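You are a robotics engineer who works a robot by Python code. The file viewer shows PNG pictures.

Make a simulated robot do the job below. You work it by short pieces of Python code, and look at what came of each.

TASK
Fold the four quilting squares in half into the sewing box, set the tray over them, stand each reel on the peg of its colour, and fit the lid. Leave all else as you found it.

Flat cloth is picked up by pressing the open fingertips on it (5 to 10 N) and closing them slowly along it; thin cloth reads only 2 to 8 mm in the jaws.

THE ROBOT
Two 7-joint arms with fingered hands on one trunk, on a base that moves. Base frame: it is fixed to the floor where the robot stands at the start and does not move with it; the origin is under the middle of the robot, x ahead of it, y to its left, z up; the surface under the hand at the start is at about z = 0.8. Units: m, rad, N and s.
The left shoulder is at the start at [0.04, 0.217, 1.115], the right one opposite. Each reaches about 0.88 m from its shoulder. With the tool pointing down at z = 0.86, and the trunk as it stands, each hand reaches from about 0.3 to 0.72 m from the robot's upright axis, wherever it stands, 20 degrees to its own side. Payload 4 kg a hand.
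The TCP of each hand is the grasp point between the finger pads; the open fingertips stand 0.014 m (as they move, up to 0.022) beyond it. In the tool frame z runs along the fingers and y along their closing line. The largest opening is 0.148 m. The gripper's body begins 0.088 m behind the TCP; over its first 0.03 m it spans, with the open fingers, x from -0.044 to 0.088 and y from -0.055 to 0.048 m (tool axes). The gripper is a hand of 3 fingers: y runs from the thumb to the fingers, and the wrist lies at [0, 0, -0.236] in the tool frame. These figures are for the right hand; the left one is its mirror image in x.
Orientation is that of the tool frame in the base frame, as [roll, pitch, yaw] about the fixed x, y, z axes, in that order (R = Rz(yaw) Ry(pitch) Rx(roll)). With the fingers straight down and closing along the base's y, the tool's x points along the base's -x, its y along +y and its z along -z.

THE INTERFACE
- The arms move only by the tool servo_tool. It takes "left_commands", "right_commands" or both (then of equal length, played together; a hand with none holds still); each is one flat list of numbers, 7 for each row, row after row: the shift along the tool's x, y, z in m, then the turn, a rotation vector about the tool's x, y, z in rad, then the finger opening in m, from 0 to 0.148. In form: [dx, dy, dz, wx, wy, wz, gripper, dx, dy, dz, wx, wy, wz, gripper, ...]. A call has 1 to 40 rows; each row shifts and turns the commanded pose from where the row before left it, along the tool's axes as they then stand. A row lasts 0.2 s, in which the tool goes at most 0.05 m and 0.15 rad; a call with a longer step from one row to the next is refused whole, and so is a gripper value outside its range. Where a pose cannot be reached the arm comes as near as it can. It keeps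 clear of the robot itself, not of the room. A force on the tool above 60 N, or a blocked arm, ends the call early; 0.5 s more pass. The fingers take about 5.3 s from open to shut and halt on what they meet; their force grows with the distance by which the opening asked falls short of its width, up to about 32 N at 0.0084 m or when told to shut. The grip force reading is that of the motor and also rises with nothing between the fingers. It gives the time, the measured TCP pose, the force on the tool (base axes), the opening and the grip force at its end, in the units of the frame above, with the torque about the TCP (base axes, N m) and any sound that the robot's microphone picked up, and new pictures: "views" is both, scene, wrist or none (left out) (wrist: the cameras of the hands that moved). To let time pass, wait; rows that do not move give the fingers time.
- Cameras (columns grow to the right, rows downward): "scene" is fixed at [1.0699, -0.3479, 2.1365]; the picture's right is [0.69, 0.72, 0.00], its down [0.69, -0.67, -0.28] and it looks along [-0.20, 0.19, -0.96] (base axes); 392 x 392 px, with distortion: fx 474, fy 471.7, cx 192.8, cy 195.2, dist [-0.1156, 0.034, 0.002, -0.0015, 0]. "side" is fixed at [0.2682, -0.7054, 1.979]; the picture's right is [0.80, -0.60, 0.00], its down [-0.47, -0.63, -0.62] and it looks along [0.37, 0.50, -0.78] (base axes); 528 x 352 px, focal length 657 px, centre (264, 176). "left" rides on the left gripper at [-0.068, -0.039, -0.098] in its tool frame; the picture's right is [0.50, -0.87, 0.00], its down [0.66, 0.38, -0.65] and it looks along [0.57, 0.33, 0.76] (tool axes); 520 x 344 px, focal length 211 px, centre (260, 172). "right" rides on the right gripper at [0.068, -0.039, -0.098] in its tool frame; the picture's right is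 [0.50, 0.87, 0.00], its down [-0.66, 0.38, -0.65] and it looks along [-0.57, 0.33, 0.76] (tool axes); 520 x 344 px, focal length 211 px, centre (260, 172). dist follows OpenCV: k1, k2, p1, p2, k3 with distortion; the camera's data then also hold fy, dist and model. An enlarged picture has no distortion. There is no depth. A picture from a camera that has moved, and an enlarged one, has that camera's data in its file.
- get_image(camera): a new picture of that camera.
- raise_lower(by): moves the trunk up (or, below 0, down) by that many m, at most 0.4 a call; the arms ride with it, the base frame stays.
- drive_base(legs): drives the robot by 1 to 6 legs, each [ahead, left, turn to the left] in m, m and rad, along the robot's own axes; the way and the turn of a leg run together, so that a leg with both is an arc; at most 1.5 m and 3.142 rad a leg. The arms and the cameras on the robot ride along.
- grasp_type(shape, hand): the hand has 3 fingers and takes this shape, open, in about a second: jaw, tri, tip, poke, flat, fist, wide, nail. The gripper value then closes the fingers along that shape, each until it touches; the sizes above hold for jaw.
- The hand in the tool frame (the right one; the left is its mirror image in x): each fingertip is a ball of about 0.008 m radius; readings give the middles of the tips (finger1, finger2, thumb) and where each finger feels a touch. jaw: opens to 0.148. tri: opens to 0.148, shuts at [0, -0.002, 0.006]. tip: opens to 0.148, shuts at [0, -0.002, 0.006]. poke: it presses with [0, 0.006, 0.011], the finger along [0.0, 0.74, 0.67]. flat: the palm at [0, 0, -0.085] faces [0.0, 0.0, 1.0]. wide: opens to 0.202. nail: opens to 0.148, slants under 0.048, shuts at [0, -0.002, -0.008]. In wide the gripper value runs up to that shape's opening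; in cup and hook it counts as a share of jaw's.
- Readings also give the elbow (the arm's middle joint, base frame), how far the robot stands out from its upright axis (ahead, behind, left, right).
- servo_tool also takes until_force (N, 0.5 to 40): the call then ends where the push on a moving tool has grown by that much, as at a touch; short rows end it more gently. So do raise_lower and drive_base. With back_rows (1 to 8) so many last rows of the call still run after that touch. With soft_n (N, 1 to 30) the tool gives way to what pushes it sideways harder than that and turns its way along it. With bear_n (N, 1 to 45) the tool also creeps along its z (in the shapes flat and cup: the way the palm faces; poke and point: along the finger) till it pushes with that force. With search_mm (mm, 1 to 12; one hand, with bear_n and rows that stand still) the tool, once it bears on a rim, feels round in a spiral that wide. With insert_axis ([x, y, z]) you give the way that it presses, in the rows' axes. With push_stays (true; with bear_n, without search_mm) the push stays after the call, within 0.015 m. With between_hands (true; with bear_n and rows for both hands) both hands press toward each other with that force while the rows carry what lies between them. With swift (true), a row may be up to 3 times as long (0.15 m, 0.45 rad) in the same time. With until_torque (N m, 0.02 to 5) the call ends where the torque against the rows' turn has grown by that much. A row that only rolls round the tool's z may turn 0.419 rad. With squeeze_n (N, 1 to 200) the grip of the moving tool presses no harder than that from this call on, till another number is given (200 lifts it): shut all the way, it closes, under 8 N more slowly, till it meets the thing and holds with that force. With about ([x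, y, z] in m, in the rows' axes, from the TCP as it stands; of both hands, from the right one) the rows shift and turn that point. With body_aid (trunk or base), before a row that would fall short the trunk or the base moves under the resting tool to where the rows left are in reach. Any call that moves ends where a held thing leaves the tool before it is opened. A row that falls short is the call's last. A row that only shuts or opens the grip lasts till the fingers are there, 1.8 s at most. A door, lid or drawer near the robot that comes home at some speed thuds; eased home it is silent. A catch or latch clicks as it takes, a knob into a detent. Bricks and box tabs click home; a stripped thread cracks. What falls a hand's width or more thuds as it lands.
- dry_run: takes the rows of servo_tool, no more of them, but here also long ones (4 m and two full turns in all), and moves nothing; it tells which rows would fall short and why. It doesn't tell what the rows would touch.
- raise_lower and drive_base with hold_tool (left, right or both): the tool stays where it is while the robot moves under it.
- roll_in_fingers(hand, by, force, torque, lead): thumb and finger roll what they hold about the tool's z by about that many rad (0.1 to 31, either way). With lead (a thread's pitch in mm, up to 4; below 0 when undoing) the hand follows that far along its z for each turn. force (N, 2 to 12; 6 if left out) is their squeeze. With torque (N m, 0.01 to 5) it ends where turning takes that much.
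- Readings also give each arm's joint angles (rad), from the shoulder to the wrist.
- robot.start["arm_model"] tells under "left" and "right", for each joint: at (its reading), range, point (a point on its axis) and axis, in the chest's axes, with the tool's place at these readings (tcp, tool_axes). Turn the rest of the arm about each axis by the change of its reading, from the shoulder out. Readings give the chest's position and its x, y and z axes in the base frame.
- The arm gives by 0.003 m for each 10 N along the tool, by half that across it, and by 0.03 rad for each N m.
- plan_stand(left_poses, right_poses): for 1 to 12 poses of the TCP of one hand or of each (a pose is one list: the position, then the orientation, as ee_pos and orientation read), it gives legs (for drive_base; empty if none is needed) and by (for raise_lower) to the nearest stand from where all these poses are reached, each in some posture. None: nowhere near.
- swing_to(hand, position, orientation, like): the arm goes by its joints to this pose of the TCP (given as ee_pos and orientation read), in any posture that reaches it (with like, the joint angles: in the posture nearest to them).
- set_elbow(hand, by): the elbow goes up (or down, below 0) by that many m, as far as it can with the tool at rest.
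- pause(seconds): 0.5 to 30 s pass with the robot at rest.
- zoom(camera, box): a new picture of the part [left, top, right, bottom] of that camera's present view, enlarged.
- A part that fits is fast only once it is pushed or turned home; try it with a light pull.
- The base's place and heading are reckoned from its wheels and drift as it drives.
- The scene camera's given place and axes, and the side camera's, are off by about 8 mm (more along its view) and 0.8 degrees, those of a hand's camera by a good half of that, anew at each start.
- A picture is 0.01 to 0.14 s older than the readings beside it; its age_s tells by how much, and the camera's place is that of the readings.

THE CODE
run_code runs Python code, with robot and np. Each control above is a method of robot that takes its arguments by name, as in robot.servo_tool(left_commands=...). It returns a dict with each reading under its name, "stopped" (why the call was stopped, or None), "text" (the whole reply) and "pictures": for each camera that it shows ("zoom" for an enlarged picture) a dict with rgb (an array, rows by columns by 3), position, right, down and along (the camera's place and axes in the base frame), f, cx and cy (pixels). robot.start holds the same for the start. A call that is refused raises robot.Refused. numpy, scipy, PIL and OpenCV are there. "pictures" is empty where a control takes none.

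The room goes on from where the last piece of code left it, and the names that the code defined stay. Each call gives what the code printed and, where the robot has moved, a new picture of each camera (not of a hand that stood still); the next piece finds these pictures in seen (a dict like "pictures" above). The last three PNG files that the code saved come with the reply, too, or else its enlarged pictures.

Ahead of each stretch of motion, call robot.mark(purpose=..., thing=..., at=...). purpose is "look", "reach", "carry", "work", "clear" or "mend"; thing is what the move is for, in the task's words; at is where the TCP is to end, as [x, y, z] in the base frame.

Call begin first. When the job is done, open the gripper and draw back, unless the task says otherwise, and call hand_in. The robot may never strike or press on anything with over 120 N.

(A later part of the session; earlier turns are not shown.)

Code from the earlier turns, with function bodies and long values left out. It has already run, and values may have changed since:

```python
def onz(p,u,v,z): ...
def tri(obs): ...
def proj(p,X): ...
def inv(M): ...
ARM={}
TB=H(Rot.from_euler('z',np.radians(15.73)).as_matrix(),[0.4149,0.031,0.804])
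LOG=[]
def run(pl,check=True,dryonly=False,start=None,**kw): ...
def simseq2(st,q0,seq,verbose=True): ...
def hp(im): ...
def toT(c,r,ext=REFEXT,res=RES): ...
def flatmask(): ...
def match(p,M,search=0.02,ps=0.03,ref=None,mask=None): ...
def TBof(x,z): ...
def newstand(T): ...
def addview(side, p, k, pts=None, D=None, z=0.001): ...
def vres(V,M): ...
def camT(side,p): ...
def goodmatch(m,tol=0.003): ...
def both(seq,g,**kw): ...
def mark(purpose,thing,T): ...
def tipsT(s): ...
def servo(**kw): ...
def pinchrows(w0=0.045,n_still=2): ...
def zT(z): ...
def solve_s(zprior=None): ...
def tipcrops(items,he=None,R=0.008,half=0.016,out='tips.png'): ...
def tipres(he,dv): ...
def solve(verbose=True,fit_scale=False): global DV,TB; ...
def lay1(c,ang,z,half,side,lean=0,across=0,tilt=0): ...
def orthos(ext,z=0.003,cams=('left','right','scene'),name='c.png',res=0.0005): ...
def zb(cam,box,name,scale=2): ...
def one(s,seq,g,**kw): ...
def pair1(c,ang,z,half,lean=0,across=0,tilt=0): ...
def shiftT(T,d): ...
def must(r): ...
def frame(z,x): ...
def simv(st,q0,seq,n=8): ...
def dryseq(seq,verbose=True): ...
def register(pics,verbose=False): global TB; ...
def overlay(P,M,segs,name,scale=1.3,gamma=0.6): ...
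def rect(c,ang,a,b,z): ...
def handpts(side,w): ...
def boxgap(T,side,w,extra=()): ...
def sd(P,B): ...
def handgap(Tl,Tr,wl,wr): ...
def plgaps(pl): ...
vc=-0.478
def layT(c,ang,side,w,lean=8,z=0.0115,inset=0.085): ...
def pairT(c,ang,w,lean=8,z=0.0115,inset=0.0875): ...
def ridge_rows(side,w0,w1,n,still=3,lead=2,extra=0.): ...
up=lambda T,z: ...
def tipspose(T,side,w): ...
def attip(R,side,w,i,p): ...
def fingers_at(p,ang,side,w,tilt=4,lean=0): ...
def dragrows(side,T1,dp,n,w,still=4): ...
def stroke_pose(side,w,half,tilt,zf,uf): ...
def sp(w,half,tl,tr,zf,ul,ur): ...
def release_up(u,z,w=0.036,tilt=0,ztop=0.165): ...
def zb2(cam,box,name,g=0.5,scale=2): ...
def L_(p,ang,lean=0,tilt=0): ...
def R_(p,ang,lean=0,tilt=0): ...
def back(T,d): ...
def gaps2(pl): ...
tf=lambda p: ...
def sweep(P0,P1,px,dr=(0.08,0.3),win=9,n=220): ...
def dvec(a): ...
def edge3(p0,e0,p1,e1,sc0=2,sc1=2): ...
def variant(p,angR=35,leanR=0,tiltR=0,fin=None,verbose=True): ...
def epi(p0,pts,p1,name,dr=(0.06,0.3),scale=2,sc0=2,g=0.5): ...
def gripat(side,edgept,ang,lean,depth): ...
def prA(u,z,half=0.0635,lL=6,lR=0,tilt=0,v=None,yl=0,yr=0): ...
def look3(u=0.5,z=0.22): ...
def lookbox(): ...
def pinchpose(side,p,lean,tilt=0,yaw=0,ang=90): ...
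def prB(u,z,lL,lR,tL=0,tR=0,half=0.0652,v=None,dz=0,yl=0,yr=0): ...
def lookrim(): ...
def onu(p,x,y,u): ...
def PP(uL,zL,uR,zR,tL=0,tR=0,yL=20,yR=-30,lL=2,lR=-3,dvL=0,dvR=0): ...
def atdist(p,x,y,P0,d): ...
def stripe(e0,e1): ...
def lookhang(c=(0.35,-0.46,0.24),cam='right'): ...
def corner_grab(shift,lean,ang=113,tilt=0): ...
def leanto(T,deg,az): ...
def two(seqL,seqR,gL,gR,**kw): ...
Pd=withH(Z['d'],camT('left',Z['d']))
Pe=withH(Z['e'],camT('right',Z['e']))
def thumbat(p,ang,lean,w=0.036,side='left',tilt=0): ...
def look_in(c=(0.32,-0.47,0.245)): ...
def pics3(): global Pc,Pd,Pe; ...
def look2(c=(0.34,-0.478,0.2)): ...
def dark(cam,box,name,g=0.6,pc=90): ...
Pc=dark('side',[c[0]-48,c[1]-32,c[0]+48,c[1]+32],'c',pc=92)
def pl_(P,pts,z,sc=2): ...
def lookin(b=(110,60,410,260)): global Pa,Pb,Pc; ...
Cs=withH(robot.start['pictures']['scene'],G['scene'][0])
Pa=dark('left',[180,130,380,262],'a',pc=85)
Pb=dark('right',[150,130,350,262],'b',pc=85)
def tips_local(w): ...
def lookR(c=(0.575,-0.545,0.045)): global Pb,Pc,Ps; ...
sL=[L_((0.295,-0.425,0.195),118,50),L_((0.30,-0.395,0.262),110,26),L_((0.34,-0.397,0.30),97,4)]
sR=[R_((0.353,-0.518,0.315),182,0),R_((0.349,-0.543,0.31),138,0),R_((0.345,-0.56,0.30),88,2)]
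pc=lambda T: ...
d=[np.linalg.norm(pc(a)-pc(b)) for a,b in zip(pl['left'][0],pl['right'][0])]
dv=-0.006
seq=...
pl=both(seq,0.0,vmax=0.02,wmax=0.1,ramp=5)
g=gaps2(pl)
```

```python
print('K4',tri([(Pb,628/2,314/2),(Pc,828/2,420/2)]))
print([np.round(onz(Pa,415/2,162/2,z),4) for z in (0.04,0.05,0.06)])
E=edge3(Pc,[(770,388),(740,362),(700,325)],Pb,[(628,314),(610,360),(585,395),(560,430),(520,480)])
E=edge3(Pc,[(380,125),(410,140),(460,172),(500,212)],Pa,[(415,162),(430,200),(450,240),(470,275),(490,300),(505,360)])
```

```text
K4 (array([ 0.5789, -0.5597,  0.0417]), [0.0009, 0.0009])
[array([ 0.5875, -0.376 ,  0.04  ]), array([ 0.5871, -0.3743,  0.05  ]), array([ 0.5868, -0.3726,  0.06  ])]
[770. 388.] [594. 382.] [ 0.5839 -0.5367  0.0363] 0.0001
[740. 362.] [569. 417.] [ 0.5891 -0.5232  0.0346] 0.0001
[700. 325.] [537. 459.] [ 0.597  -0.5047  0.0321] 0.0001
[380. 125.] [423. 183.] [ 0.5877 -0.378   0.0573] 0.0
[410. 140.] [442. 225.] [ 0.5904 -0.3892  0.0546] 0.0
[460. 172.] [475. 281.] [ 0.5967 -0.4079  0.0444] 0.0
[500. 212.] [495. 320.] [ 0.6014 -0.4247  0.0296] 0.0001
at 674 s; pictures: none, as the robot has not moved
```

```python
dv=-0.007
seq=[PP(0.583,0.197,0.591,0.202,10,10,20,-20,1,0,dv,dv),PP(0.566,0.180,0.570,0.186,8,8,20,-20,1,0,dv,dv),PP(0.540,0.158,0.542,0.165,4,4,20,-20,1,0,dv,dv)]
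pl=both(seq,0.0,vmax=0.009,wmax=0.1,ramp=2); g=gaps2(pl); assert g[2]>0.01
mark('work','orange quilting square',PP(0.555,0.055,0.555,0.055)[0])
r=run(pl)
lookin((150,20,380,175))
```

```text
arm gap 0.005 hand gap 0.0531 box {'left': (0.0227, 'back'), 'right': (0.0449, '-v')} room {'left': {'coat': 0.137, 'back': 0.036, 'wall': 0.344}, 'right': {'coat': 0.113, 'back': 0.13, 'wall': 0.524}} rows 11
11 rows
t 676.5 stopped: None | robot [0.8848, -0.801, 1.099]
  left pos [ 1.0572 -0.2195  0.9632] F [0.4, 1.0, 0.9] T [-0.18, 0.08, -0.01] w 0.0116 gf 15.0 q [1.667, 0.372, -1.447, 1.272, -2.215, 2.056, -0.255] elb [0.774, -0.307, 1.152]
  right pos [ 1.1011 -0.3706  0.97  ] F [0.9, 0.0, -0.1] T [0.02, 0.16, 0.03] w 0.0 gf 14.7 q [1.95, 0.176, -1.799, 1.618, 2.417, -1.737, -0.065] elb [1.281, -0.575, 1.243]
  >> left joints allow a turn about the tool's z of: [2.793, -3.491]
  >> right joints allow a turn about the tool's z of: [3.665, -3.665]
  >> stops so far: 1
at 677 s; pictures: scene, right, left, side, c.png, a.png, b.png
```

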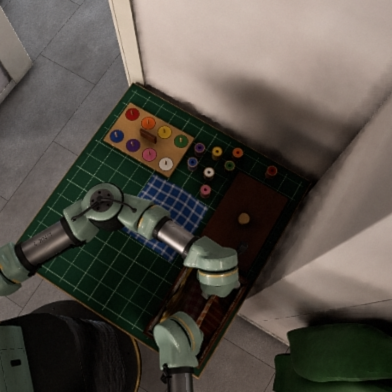

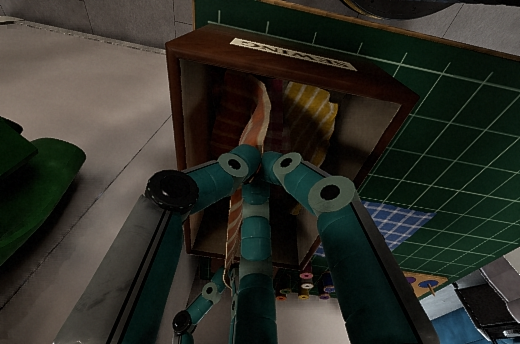

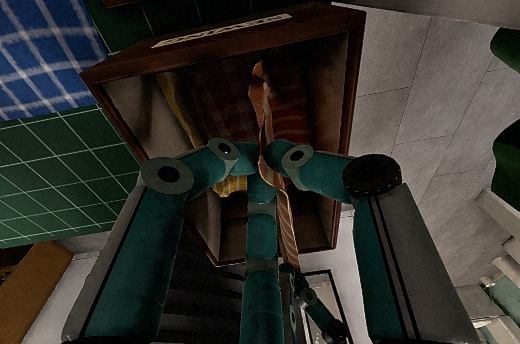

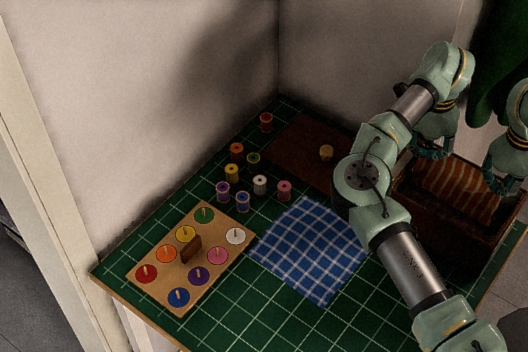

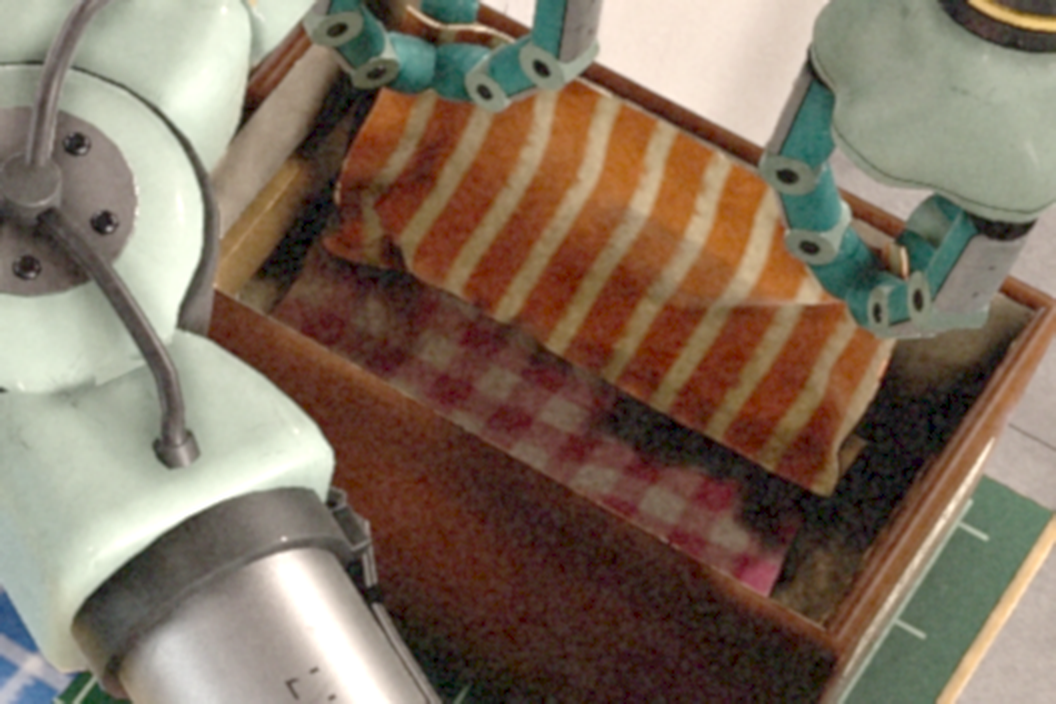

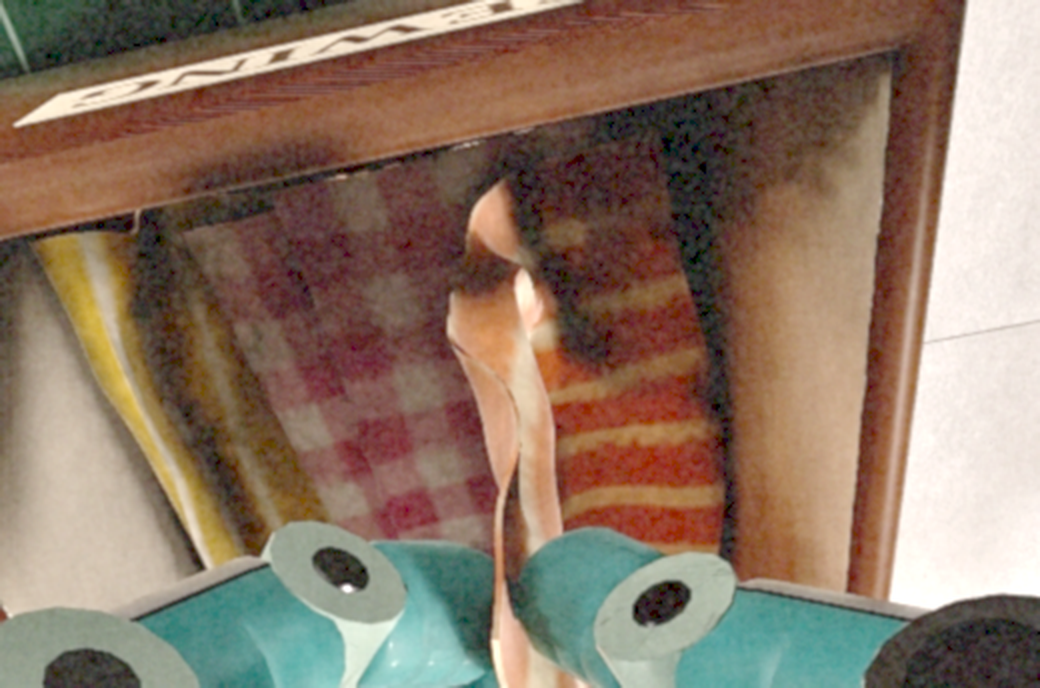

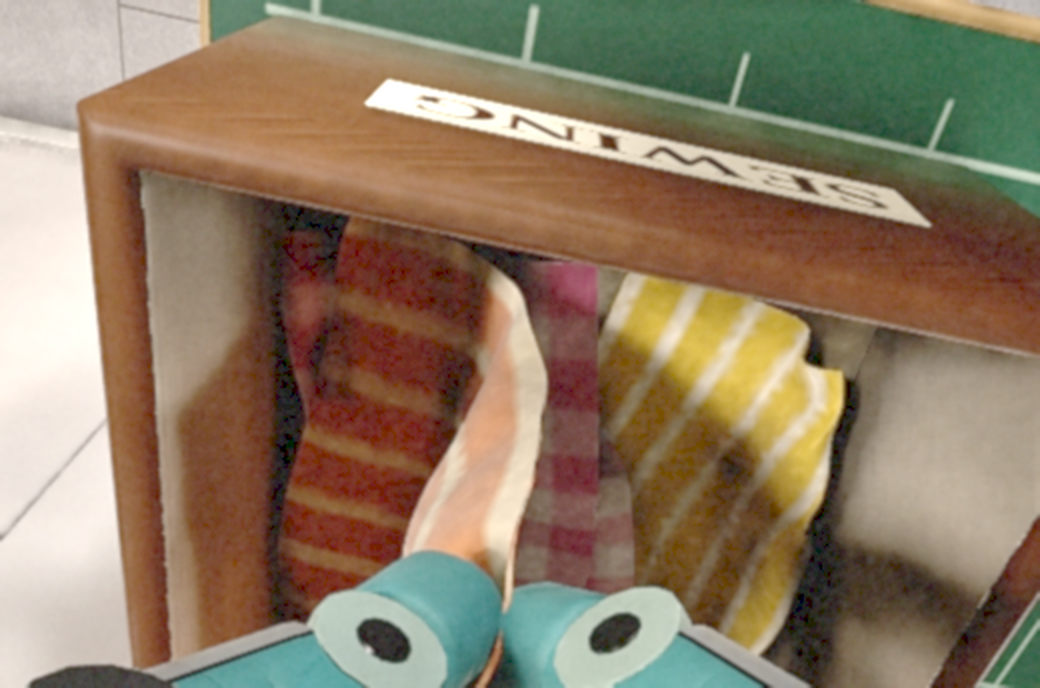

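```python
print('edge',pl_(Pa,[(657,140),(688,280),(712,430),(722,500)],0.02),pl_(Pb,[(350,218),(320,340),(285,510)],0.02))
seq=[PP(0.510,0.136,0.511,0.142,-2,-2,20,-20,1,0,dv,dv),PP(0.481,0.112,0.481,0.117,-10,-10,19,-19,0,-1,dv,dv)]
pl=both(seq,0.0,vmax=0.009,wmax=0.06,ramp=2); g=gaps2(pl); assert g[2]>0.002
r=run(pl)
lookin((120,30,400,220))
```

```text
edge [[0.586, -0.384, 0.02], [0.592, -0.416, 0.02], [0.597, -0.458, 0.02], [0.599, -0.481, 0.02]] [[0.586, -0.572, 0.02], [0.591, -0.541, 0.02], [0.599, -0.487, 0.02]]
arm gap -0.0 hand gap 0.0515 box {'left': (0.0063, '-u'), 'right': (0.0095, '-u')} room {'left': {'coat': 0.161, 'back': 0.069, 'wall': 0.345}, 'right': {'coat': 0.108, 'back': 0.141, 'wall': 0.521}} rows 10
10 rows
t 682.7 stopped: None | robot [0.8848, -0.801, 1.099]
  left pos [ 1.0012 -0.2345  0.9175] F [0.7, 0.5, 0.6] T [-0.15, 0.08, 0.03] w 0.0116 gf 15.2 q [1.674, 0.384, -1.63, 1.312, -2.22, 2.176, -0.325] elb [0.77, -0.3061, 1.149]
  right pos [ 1.0441 -0.3866  0.9226] F [0.1, 0.5, 0.5] T [0.03, 0.06, -0.01] w 0.0 gf 15.1 q [1.787, 0.18, -1.73, 1.642, 2.393, -1.6, -0.106] elb [1.289, -0.561, 1.189]
  >> left joints allow a turn about the tool's z of: [2.793, -3.665]
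  >> right joints allow a turn about the tool's z of: [3.665, -3.665]
  >> stops so far: 1
at 684 s; pictures: scene, right, left, side, c.png, a.png, b.png
```

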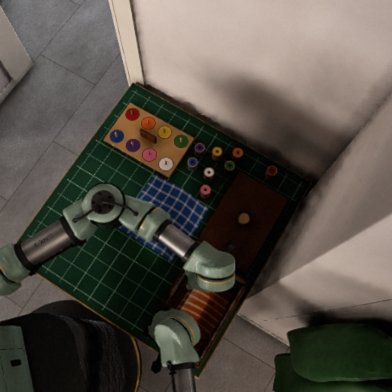

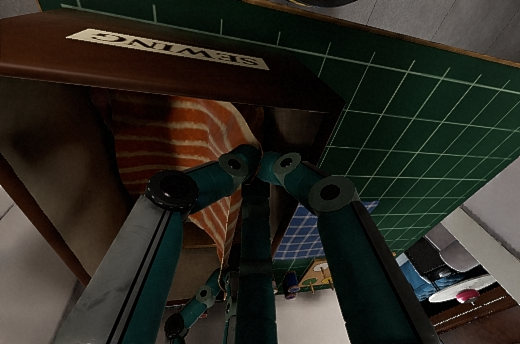

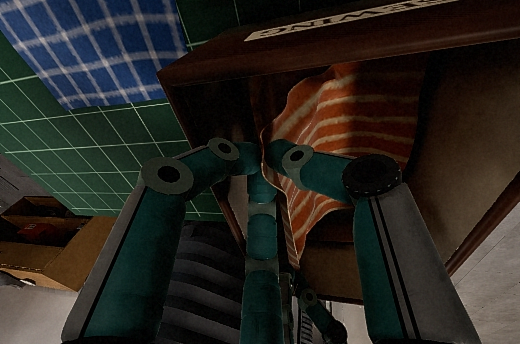

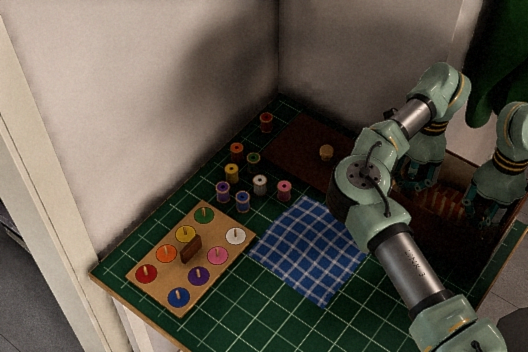

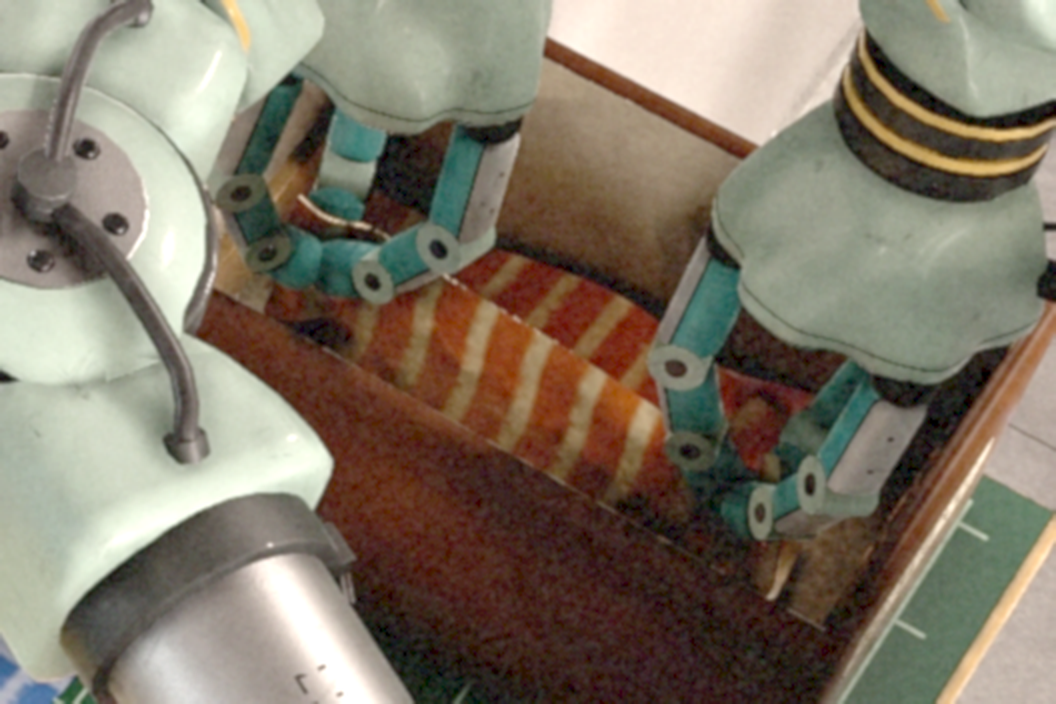

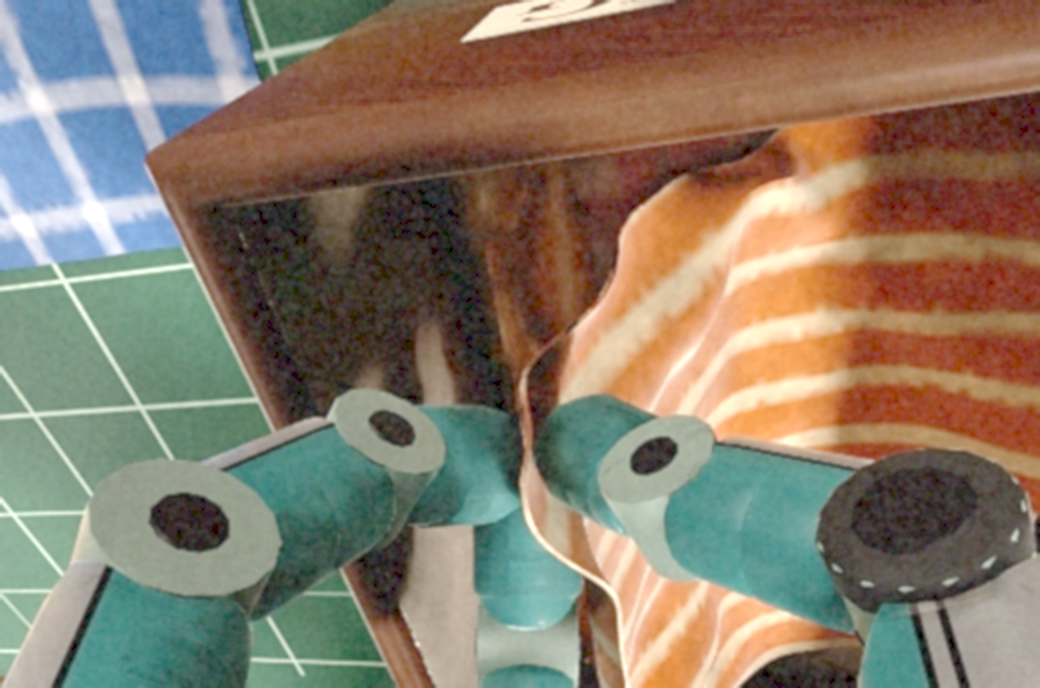

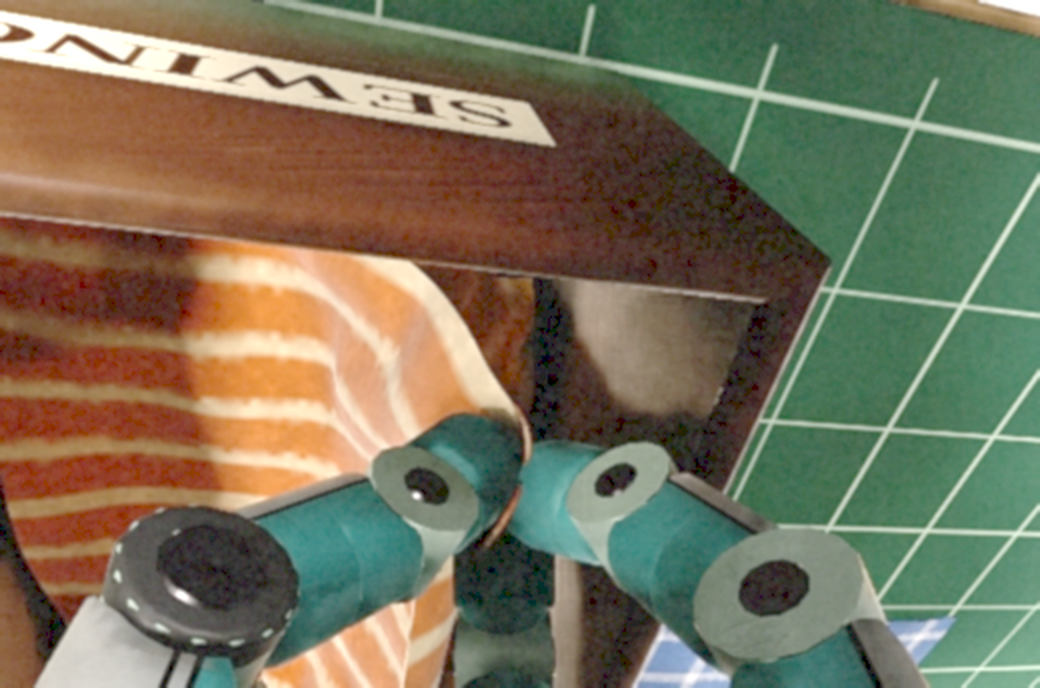

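```python
print('bend',pl_(Pa,[(760,200),(730,280),(715,410)],0.03),pl_(Pb,[(300,270),(330,345),(330,420)],0.03))
seq=[PP(0.484,0.101,0.484,0.105,-12,-12,19,-19,0,-1,dv,dv),PP(0.505,0.093,0.505,0.095,-10,-10,22,-22,0,-1,dv+0.001,dv+0.003),PP(0.535,0.082,0.535,0.082,-2,-2,26,-26,0,-1,dv+0.002,dv+0.006),PP(0.553,0.066,0.553,0.066,8,8,28,-28,0,-1,dv+0.002,dv+0.007)]
pl=both(seq,0.0,vmax=0.009,wmax=0.06,ramp=2); g=gaps2(pl); assert g[2]>0.002
r=run(pl)
lookin((110,110,410,310))
c=proj(Cs,[0.53,-0.478,0.04]); Ps=dark('scene',[c[0]-45,c[1]-45,c[0]+45,c[1]+45],'s',pc=88)
```

```text
bend [[0.518, -0.395, 0.03], [0.512, -0.413, 0.03], [0.508, -0.45, 0.03]] [[0.516, -0.559, 0.03], [0.509, -0.539, 0.03], [0.508, -0.516, 0.03]]
arm gap -0.011 hand gap 0.044 box {'left': (0.0055, '-u'), 'right': (0.0079, '-u')} room {'left': {'coat': 0.14, 'back': 0.052, 'wall': 0.344}, 'right': {'coat': 0.096, 'back': 0.126, 'wall': 0.512}} rows 12
12 rows
t 689.5 stopped: None | robot [0.8848, -0.801, 1.099]
  left pos [ 1.0685 -0.2141  0.8716] F [0.1, 1.1, 0.5] T [-0.21, 0.04, 0.0] w 0.0116 gf 14.9 q [1.468, 0.394, -1.403, 1.342, -2.306, 1.852, 0.017] elb [0.766, -0.305, 1.084]
  right pos [ 1.1105 -0.3615  0.8717] F [-0.4, 0.0, -0.4] T [0.0, -0.06, 0.02] w 0.0 gf 14.5 q [1.801, 0.129, -1.913, 1.623, 2.168, -1.616, 0.101] elb [1.275, -0.552, 1.188]
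  >> left joints allow a turn about the tool's z of: [3.142, -3.316]
  >> right joints allow a turn about the tool's z of: [3.491, -3.665]
  >> stops so far: 1
at 691 s; pictures: scene, right, left, side, a.png, b.png, s.png
```

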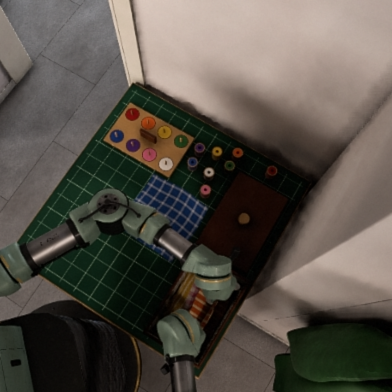

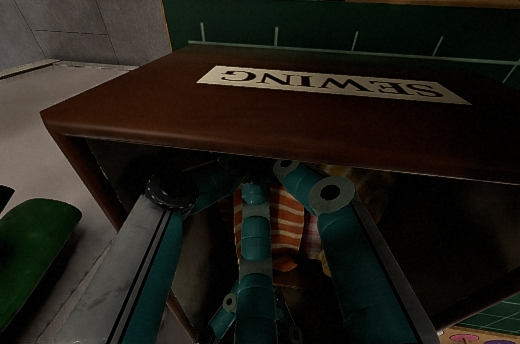

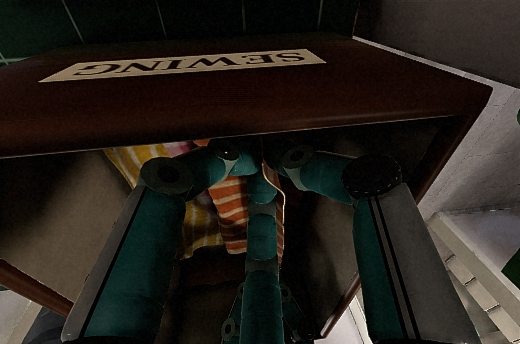

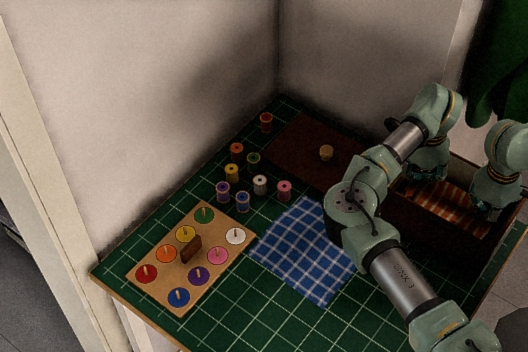

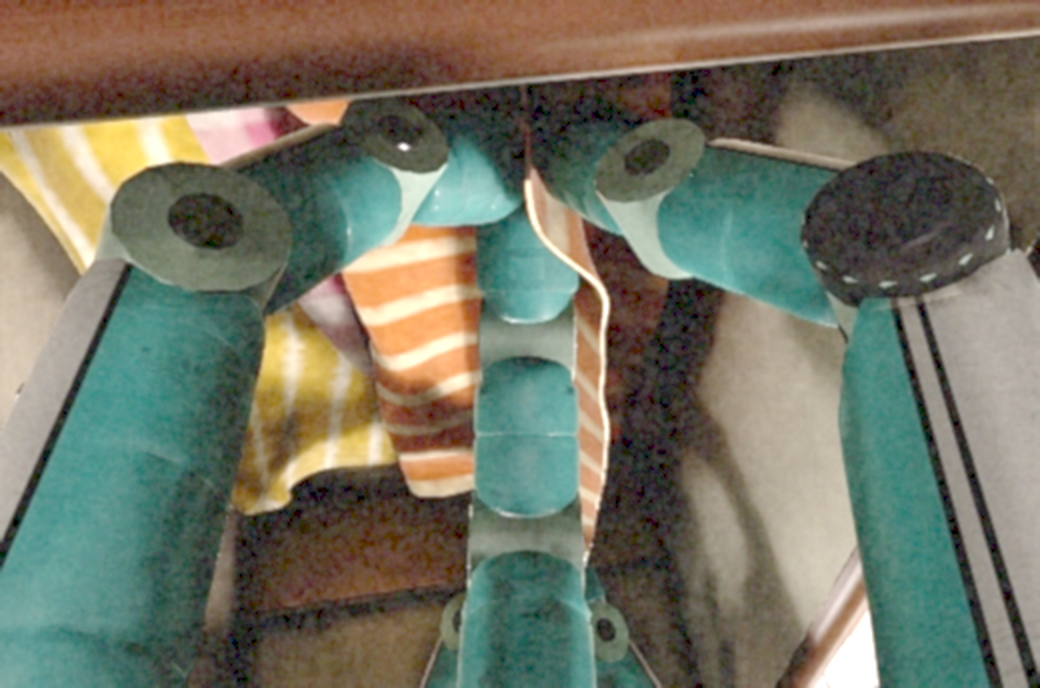

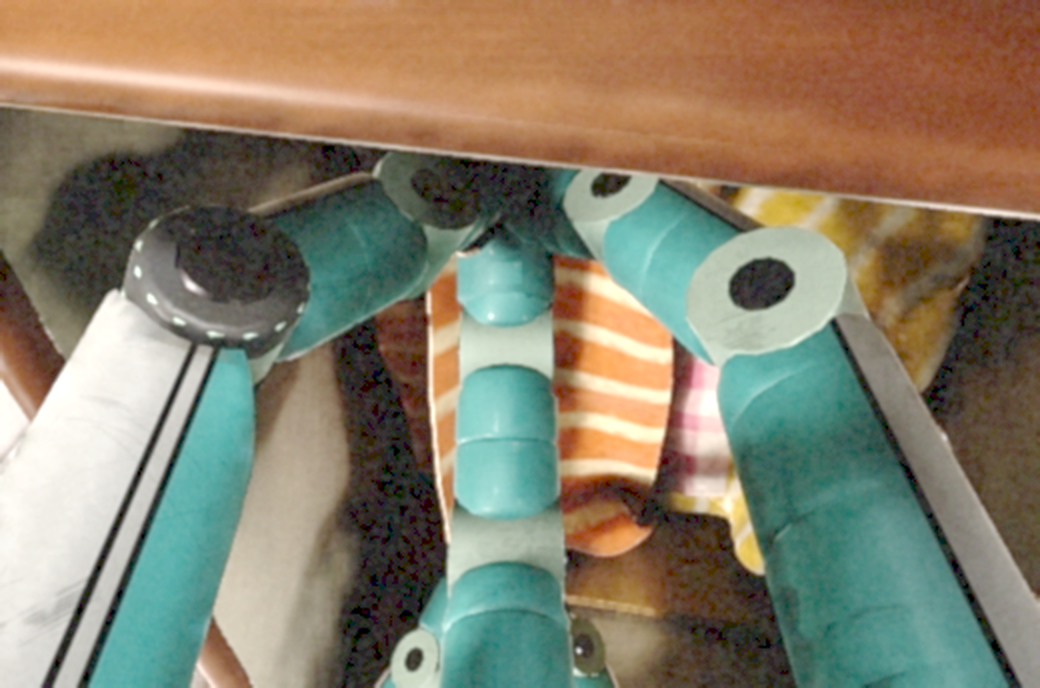

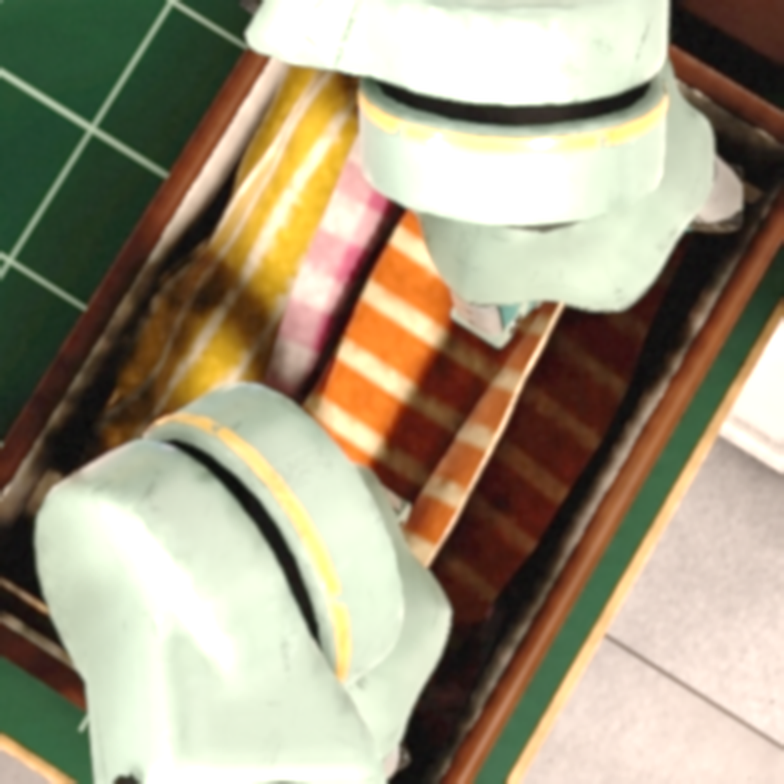

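```python
print('fold',pl_(Pa,[(340,270),(375,370),(405,480)],0.032),pl_(Pb,[(672,350),(668,430),(650,520)],0.032))
seq=[PP(0.555,0.052,0.555,0.052,13,13,28,-28,-0.5,-1.5,dv+0.002,dv+0.009)]
pl=both(seq,0.0,vmax=0.006,wmax=0.04,ramp=1)
for s in pl: pl[s]=(pl[s][0]+[pl[s][0][-1]]*6,pl[s][1]+[0.014,0.019,0.024,0.029,0.031,0.031])
g=gaps2(pl); assert g[2]>0.002
r=run(pl)
seq=[PP(0.554,0.08,0.554,0.08,12,12,28,-28,-0.5,-1.5,dv+0.002,dv+0.009),PP(0.547,0.13,0.547,0.13,8,8,24,-24,0,-1,dv,0),PP(0.52,0.20,0.52,0.20,3,3,20,-20,2,2,0.006,-0.006)]
pl=both(seq,0.031,vmax=[0.008,0.012,0.02,0.025],wmax=0.08,ramp=2)
g=gaps2(pl); assert g[2]>0.002
mark('clear','orange quilting square',seq[-1][0])
r=run(pl)
lookin((120,0,400,190))
```

```text
fold [[0.508, -0.453, 0.032], [0.51, -0.493, 0.032], [0.511, -0.552, 0.032]] [[0.511, -0.483, 0.032], [0.506, -0.446, 0.032], [0.503, -0.392, 0.032]]
arm gap -0.019 hand gap 0.028 box {'left': (0.0054, '+u'), 'right': (0.0055, '+u')} room {'left': {'coat': 0.168, 'back': 0.064, 'wall': 0.344}, 'right': {'coat': 0.112, 'back': 0.138, 'wall': 0.508}} rows 9
9 rows
t 696.9 stopped: None | robot [0.8848, -0.801, 1.099]
  left pos [ 1.0704 -0.2128  0.8566] F [0.0, 0.0, 0.5] T [-0.02, 0.03, 0.04] w 0.0306 gf 0.1 q [1.403, 0.438, -1.356, 1.414, -2.33, 1.759, 0.07] elb [0.749, -0.305, 1.063]
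  right pos [ 1.1114 -0.3587  0.8565] F [1.1, -0.1, 0.8] T [0.01, 0.2, 0.03] w 0.0313 gf 0.1 q [1.796, 0.073, -1.963, 1.613, 2.122, -1.63, 0.157] elb [1.257, -0.542, 1.185]
  >> left joints allow a turn about the tool's z of: [3.142, -3.142]
  >> right joints allow a turn about the tool's z of: [3.316, -3.665]
  >> stops so far: 1
arm gap -0.018 hand gap 0.0281 box {'left': (0.005, '+u'), 'right': (0.0055, '+u')} room {'left': {'coat': 0.171, 'back': 0.067, 'wall': 0.33}, 'right': {'coat': 0.116, 'back': 0.14, 'wall': 0.507}} rows 11
11 rows
t 699.6 stopped: None | robot [0.8848, -0.801, 1.099]
  left pos [ 1.0346 -0.2126  1.0059] F [-0.4, 0.9, 0.0] T [-0.15, -0.06, 0.0] w 0.0306 gf 0.0 q [1.768, 0.398, -1.494, 1.227, -2.154, 2.129, -0.354] elb [0.763, -0.31, 1.185]
  right pos [ 1.0803 -0.3769  1.0048] F [0.2, 0.1, -0.3] T [-0.02, 0.02, 0.0] w 0.0313 gf 0.1 q [2.018, 0.168, -1.761, 1.642, 2.468, -1.737, -0.026] elb [1.274, -0.582, 1.267]
  >> left joints allow a turn about the tool's z of: [2.618, -3.665]
  >> right joints allow a turn about the tool's z of: [3.665, -3.665]
  >> stops so far: 1
at 700 s; pictures: scene, right, left, side, c.png, a.png, b.png
```

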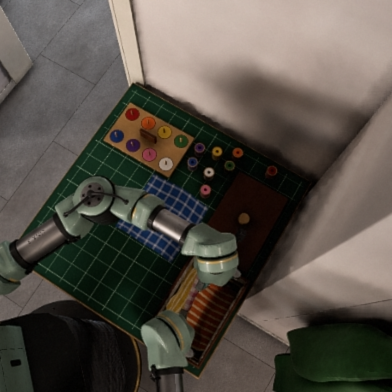

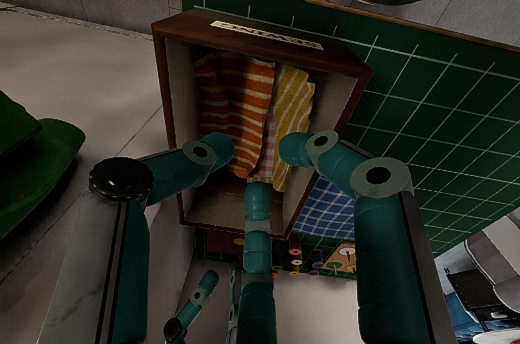

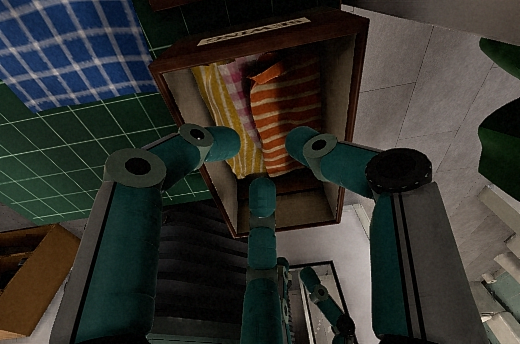

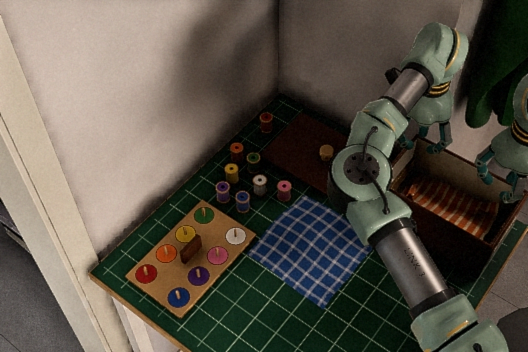

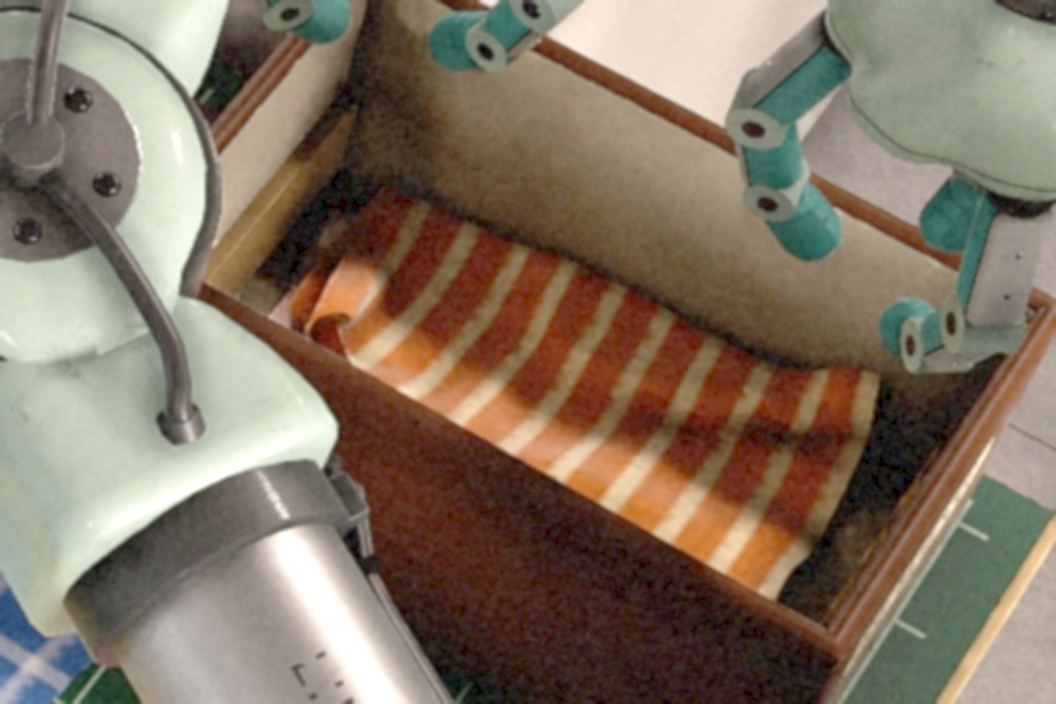

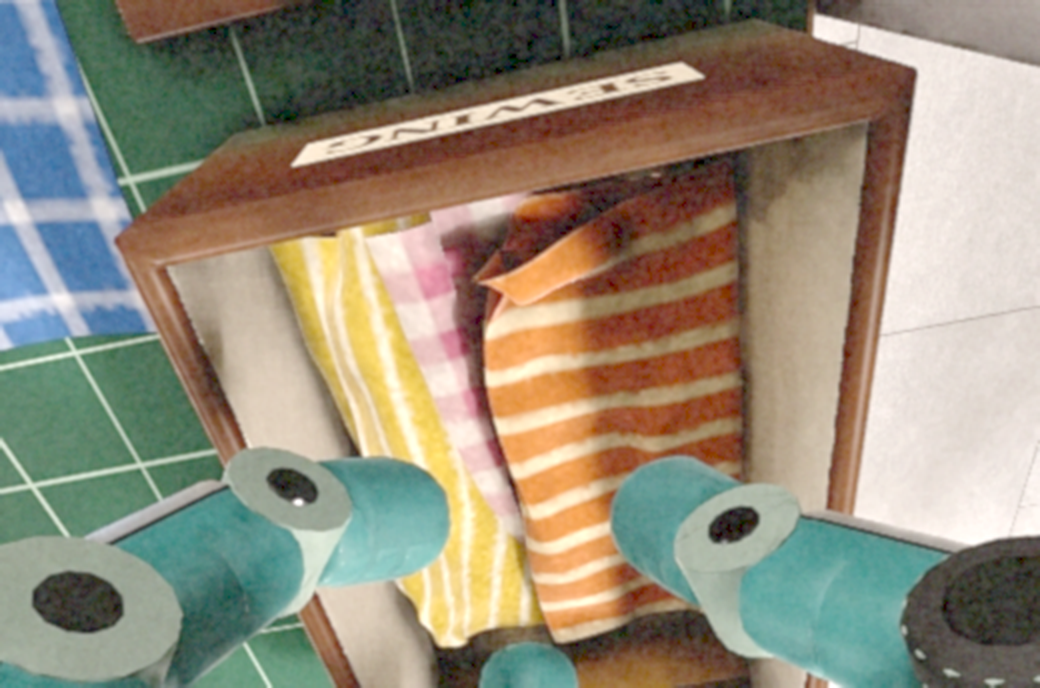

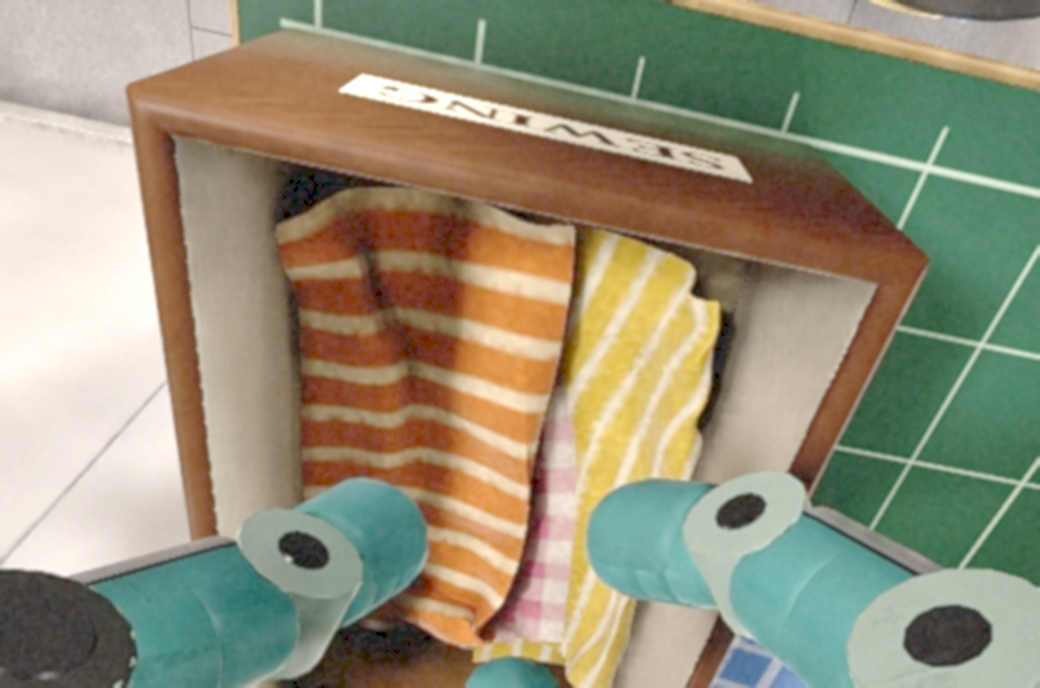

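```python
print('K3',tri([(Pb,277/2,228/2),(Pc,879/2,374/2)]),'K2',tri([(Pa,737/2,158/2),(Pc,385/2,188/2)]))
E=edge3(Pc,[(430,205),(480,225),(530,248),(580,265),(630,290),(675,312)],Pa,[(737,158),(738,250),(741,340),(744,430),(744,480),(744,540)])
print('kink',tri([(Pa,474/2,279/2),(Pc,305/2,328/2)]),tri([(Pa,520/2,305/2),(Pc,352/2,318/2)]))
print('fold'); E=edge3(Pb,[(575,228),(568,300),(552,380),(535,450),(525,540),(505,600)],Pa,[(490,310),(485,380),(500,460),(520,530),(540,590),(553,642)])
orthos((0.15,0.65,-0.63,-0.16),z=0.003,cams=('scene','side'),res=0.0008)
```

```text
K3 (array([ 0.5997, -0.5651,  0.0513]), [0.0, 0.0]) K2 (array([ 0.5996, -0.3826,  0.013 ]), [0.0003, 0.0003])
[430. 205.] [738. 219.] [ 0.5993 -0.4003  0.0169] 0.0001
[480. 225.] [739. 280.] [ 0.5995 -0.4196  0.0198] 0.0002
[530. 248.] [741. 336.] [ 0.6    -0.4393  0.0214] 0.0
[580. 265.] [743. 389.] [ 0.6    -0.4579  0.0262] 0.0002
[630. 290.] [744. 434.] [ 0.6007 -0.4772  0.0264] 0.0
[675. 312.] [744. 472.] [ 0.6011 -0.4943  0.0269] 0.0001
kink (array([ 0.5091, -0.3968,  0.0362]), [0.0003, 0.0003]) (array([ 0.5225, -0.4077,  0.0366]), [0.0003, 0.0003])
fold
[575. 228.] [490. 313.] [ 0.4967 -0.5068 -0.2378] 0.0001
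[568. 300.] [488. 342.] [ 0.4969 -0.492  -0.1509] 0.0
[552. 380.] [487. 348.] [ 0.5001 -0.4709 -0.0904] 0.0
[535. 450.] [538. 582.] [ 0.5105 -0.5108  0.0557] 0.0
[525. 540.] [486. 383.] [ 0.5037 -0.442   0.0147] 0.0
[505. 600.] [487. 354.] [ 0.508  -0.4222  0.035 ] 0.0
at 700 s; pictures: c.png
```

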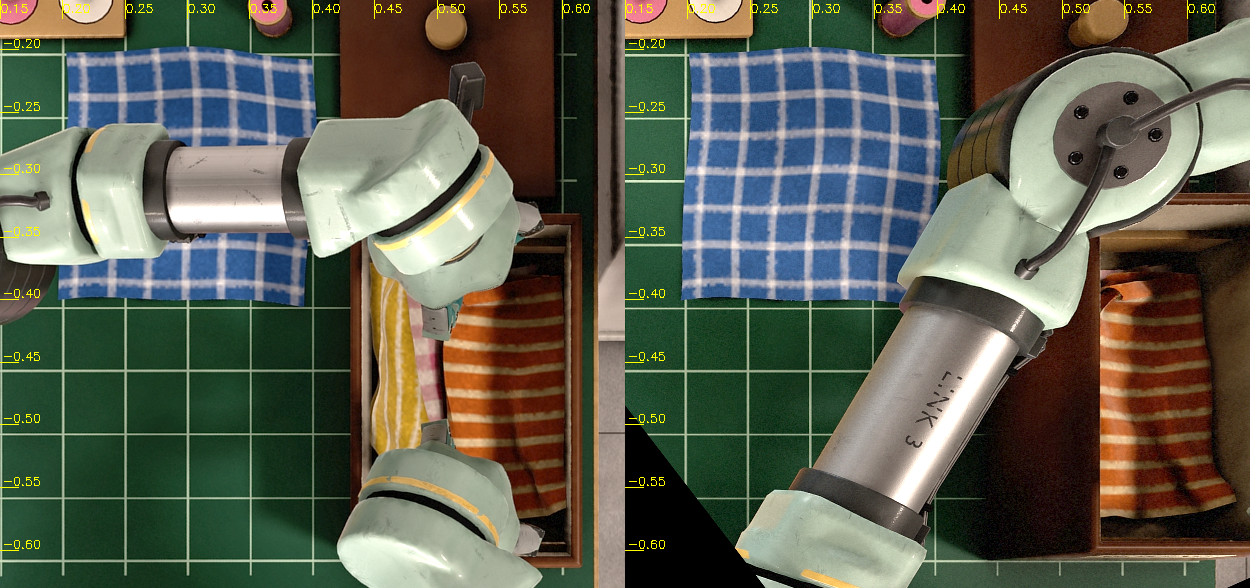

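```python
print(len(LOG))
for r in LOG:
    if r['time']>400 and r['time']<503 or r['time']<60:
        out=f"{r['time']:.1f} "
        for s in ARM:
            p=(inv(TB)@np.r_[r[s+'_ee_pos'],1])[:3]
            if p[2]<0.06: out+=f"{s} {np.round(p,3)} w{r[s+'_grip_width']} F{r[s+'_wrist_force']} gf{r[s+'_gripper_force']} "
        if len(out)>8: print(out,r['stopped'])
```

```text
165
21.5 left [ 0.019 -0.516  0.037] w0.0444 F[0.3, 0.3, -0.3] gf0.1 right [ 0.146 -0.52   0.037] w0.0469 F[-0.3, -0.3, 0.1] gf0.0  None
23.4 left [ 0.024 -0.517  0.019] w0.0449 F[-0.1, -0.1, 3.1] gf0.0 right [ 0.142 -0.52   0.019] w0.0463 F[1.1, -0.6, 5.1] gf0.1  None
27.0 left [ 0.015 -0.515  0.017] w0.005 F[-2.8, -0.5, 11.4] gf0.0 right [ 0.151 -0.52   0.017] w0.0022 F[3.1, -0.3, 9.1] gf0.1  None
29.0 left [ 0.015 -0.516  0.04 ] w0.0 F[0.3, -0.8, -0.4] gf2.7 right [ 0.15  -0.52   0.041] w0.0 F[-0.7, -0.3, -0.6] gf3.1  None
32.7 right [ 0.134 -0.535  0.026] w0.09 F[0.2, 0.0, 0.0] gf0.0  None
34.1 right [ 0.134 -0.535  0.015] w0.0894 F[0.4, 0.1, 6.6] gf0.1  None
40.2 left [-0.023 -0.528  0.06 ] w0.0596 F[0.3, 0.3, 0.1] gf0.0 right [ 0.134 -0.533  0.015] w0.0694 F[2.2, 3.6, 8.5] gf0.0  None
43.0 left [-0.024 -0.528  0.06 ] w0.0596 F[0.2, 0.2, 0.1] gf0.1 right [ 0.134 -0.535  0.013] w0.0114 F[1.8, 1.0, 12.3] gf0.9  None
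47.7 left [-0.024 -0.528  0.06 ] w0.0596 F[0.3, 0.2, 0.4] gf0.0 right [ 0.134 -0.535  0.014] w0.0098 F[0.3, 0.0, 0.3] gf32.2  None
50.4 left [ 0.005 -0.525  0.024] w0.0541 F[0.5, 0.7, 0.0] gf0.0 right [ 0.134 -0.535  0.014] w0.0098 F[0.2, 0.0, 0.3] gf31.6  None
51.8 left [ 0.005 -0.525  0.015] w0.0553 F[0.5, -0.4, 7.4] gf0.0 right [ 0.134 -0.535  0.014] w0.0098 F[0.3, -0.3, -0.5] gf31.8  None
56.2 left [ 0.004 -0.527  0.016] w0.0708 F[-1.4, -7.0, 14.0] gf0.1 right [ 0.134 -0.535  0.014] w0.0097 F[0.4, 0.0, -0.5] gf31.6  stopped in row 1 (left hand): the held thing left the tool; the commanded pose is now the measured one
478.9 left [ 0.535 -0.408  0.042] w0.0109 F[0.2, 0.4, -0.1] gf9.6 right [ 0.554 -0.557  0.048] w0.0082 F[1.2, 0.4, -0.4] gf9.7  None
491.9 left [ 0.159 -0.469  0.017] w0.0458 F[0.6, -0.2, 0.8] gf0.1  None
494.1 left [ 0.155 -0.481  0.017] w0.0119 F[0.4, 0.5, 0.7] gf9.8  None
at 700 s; pictures: none, as the robot has not moved
```

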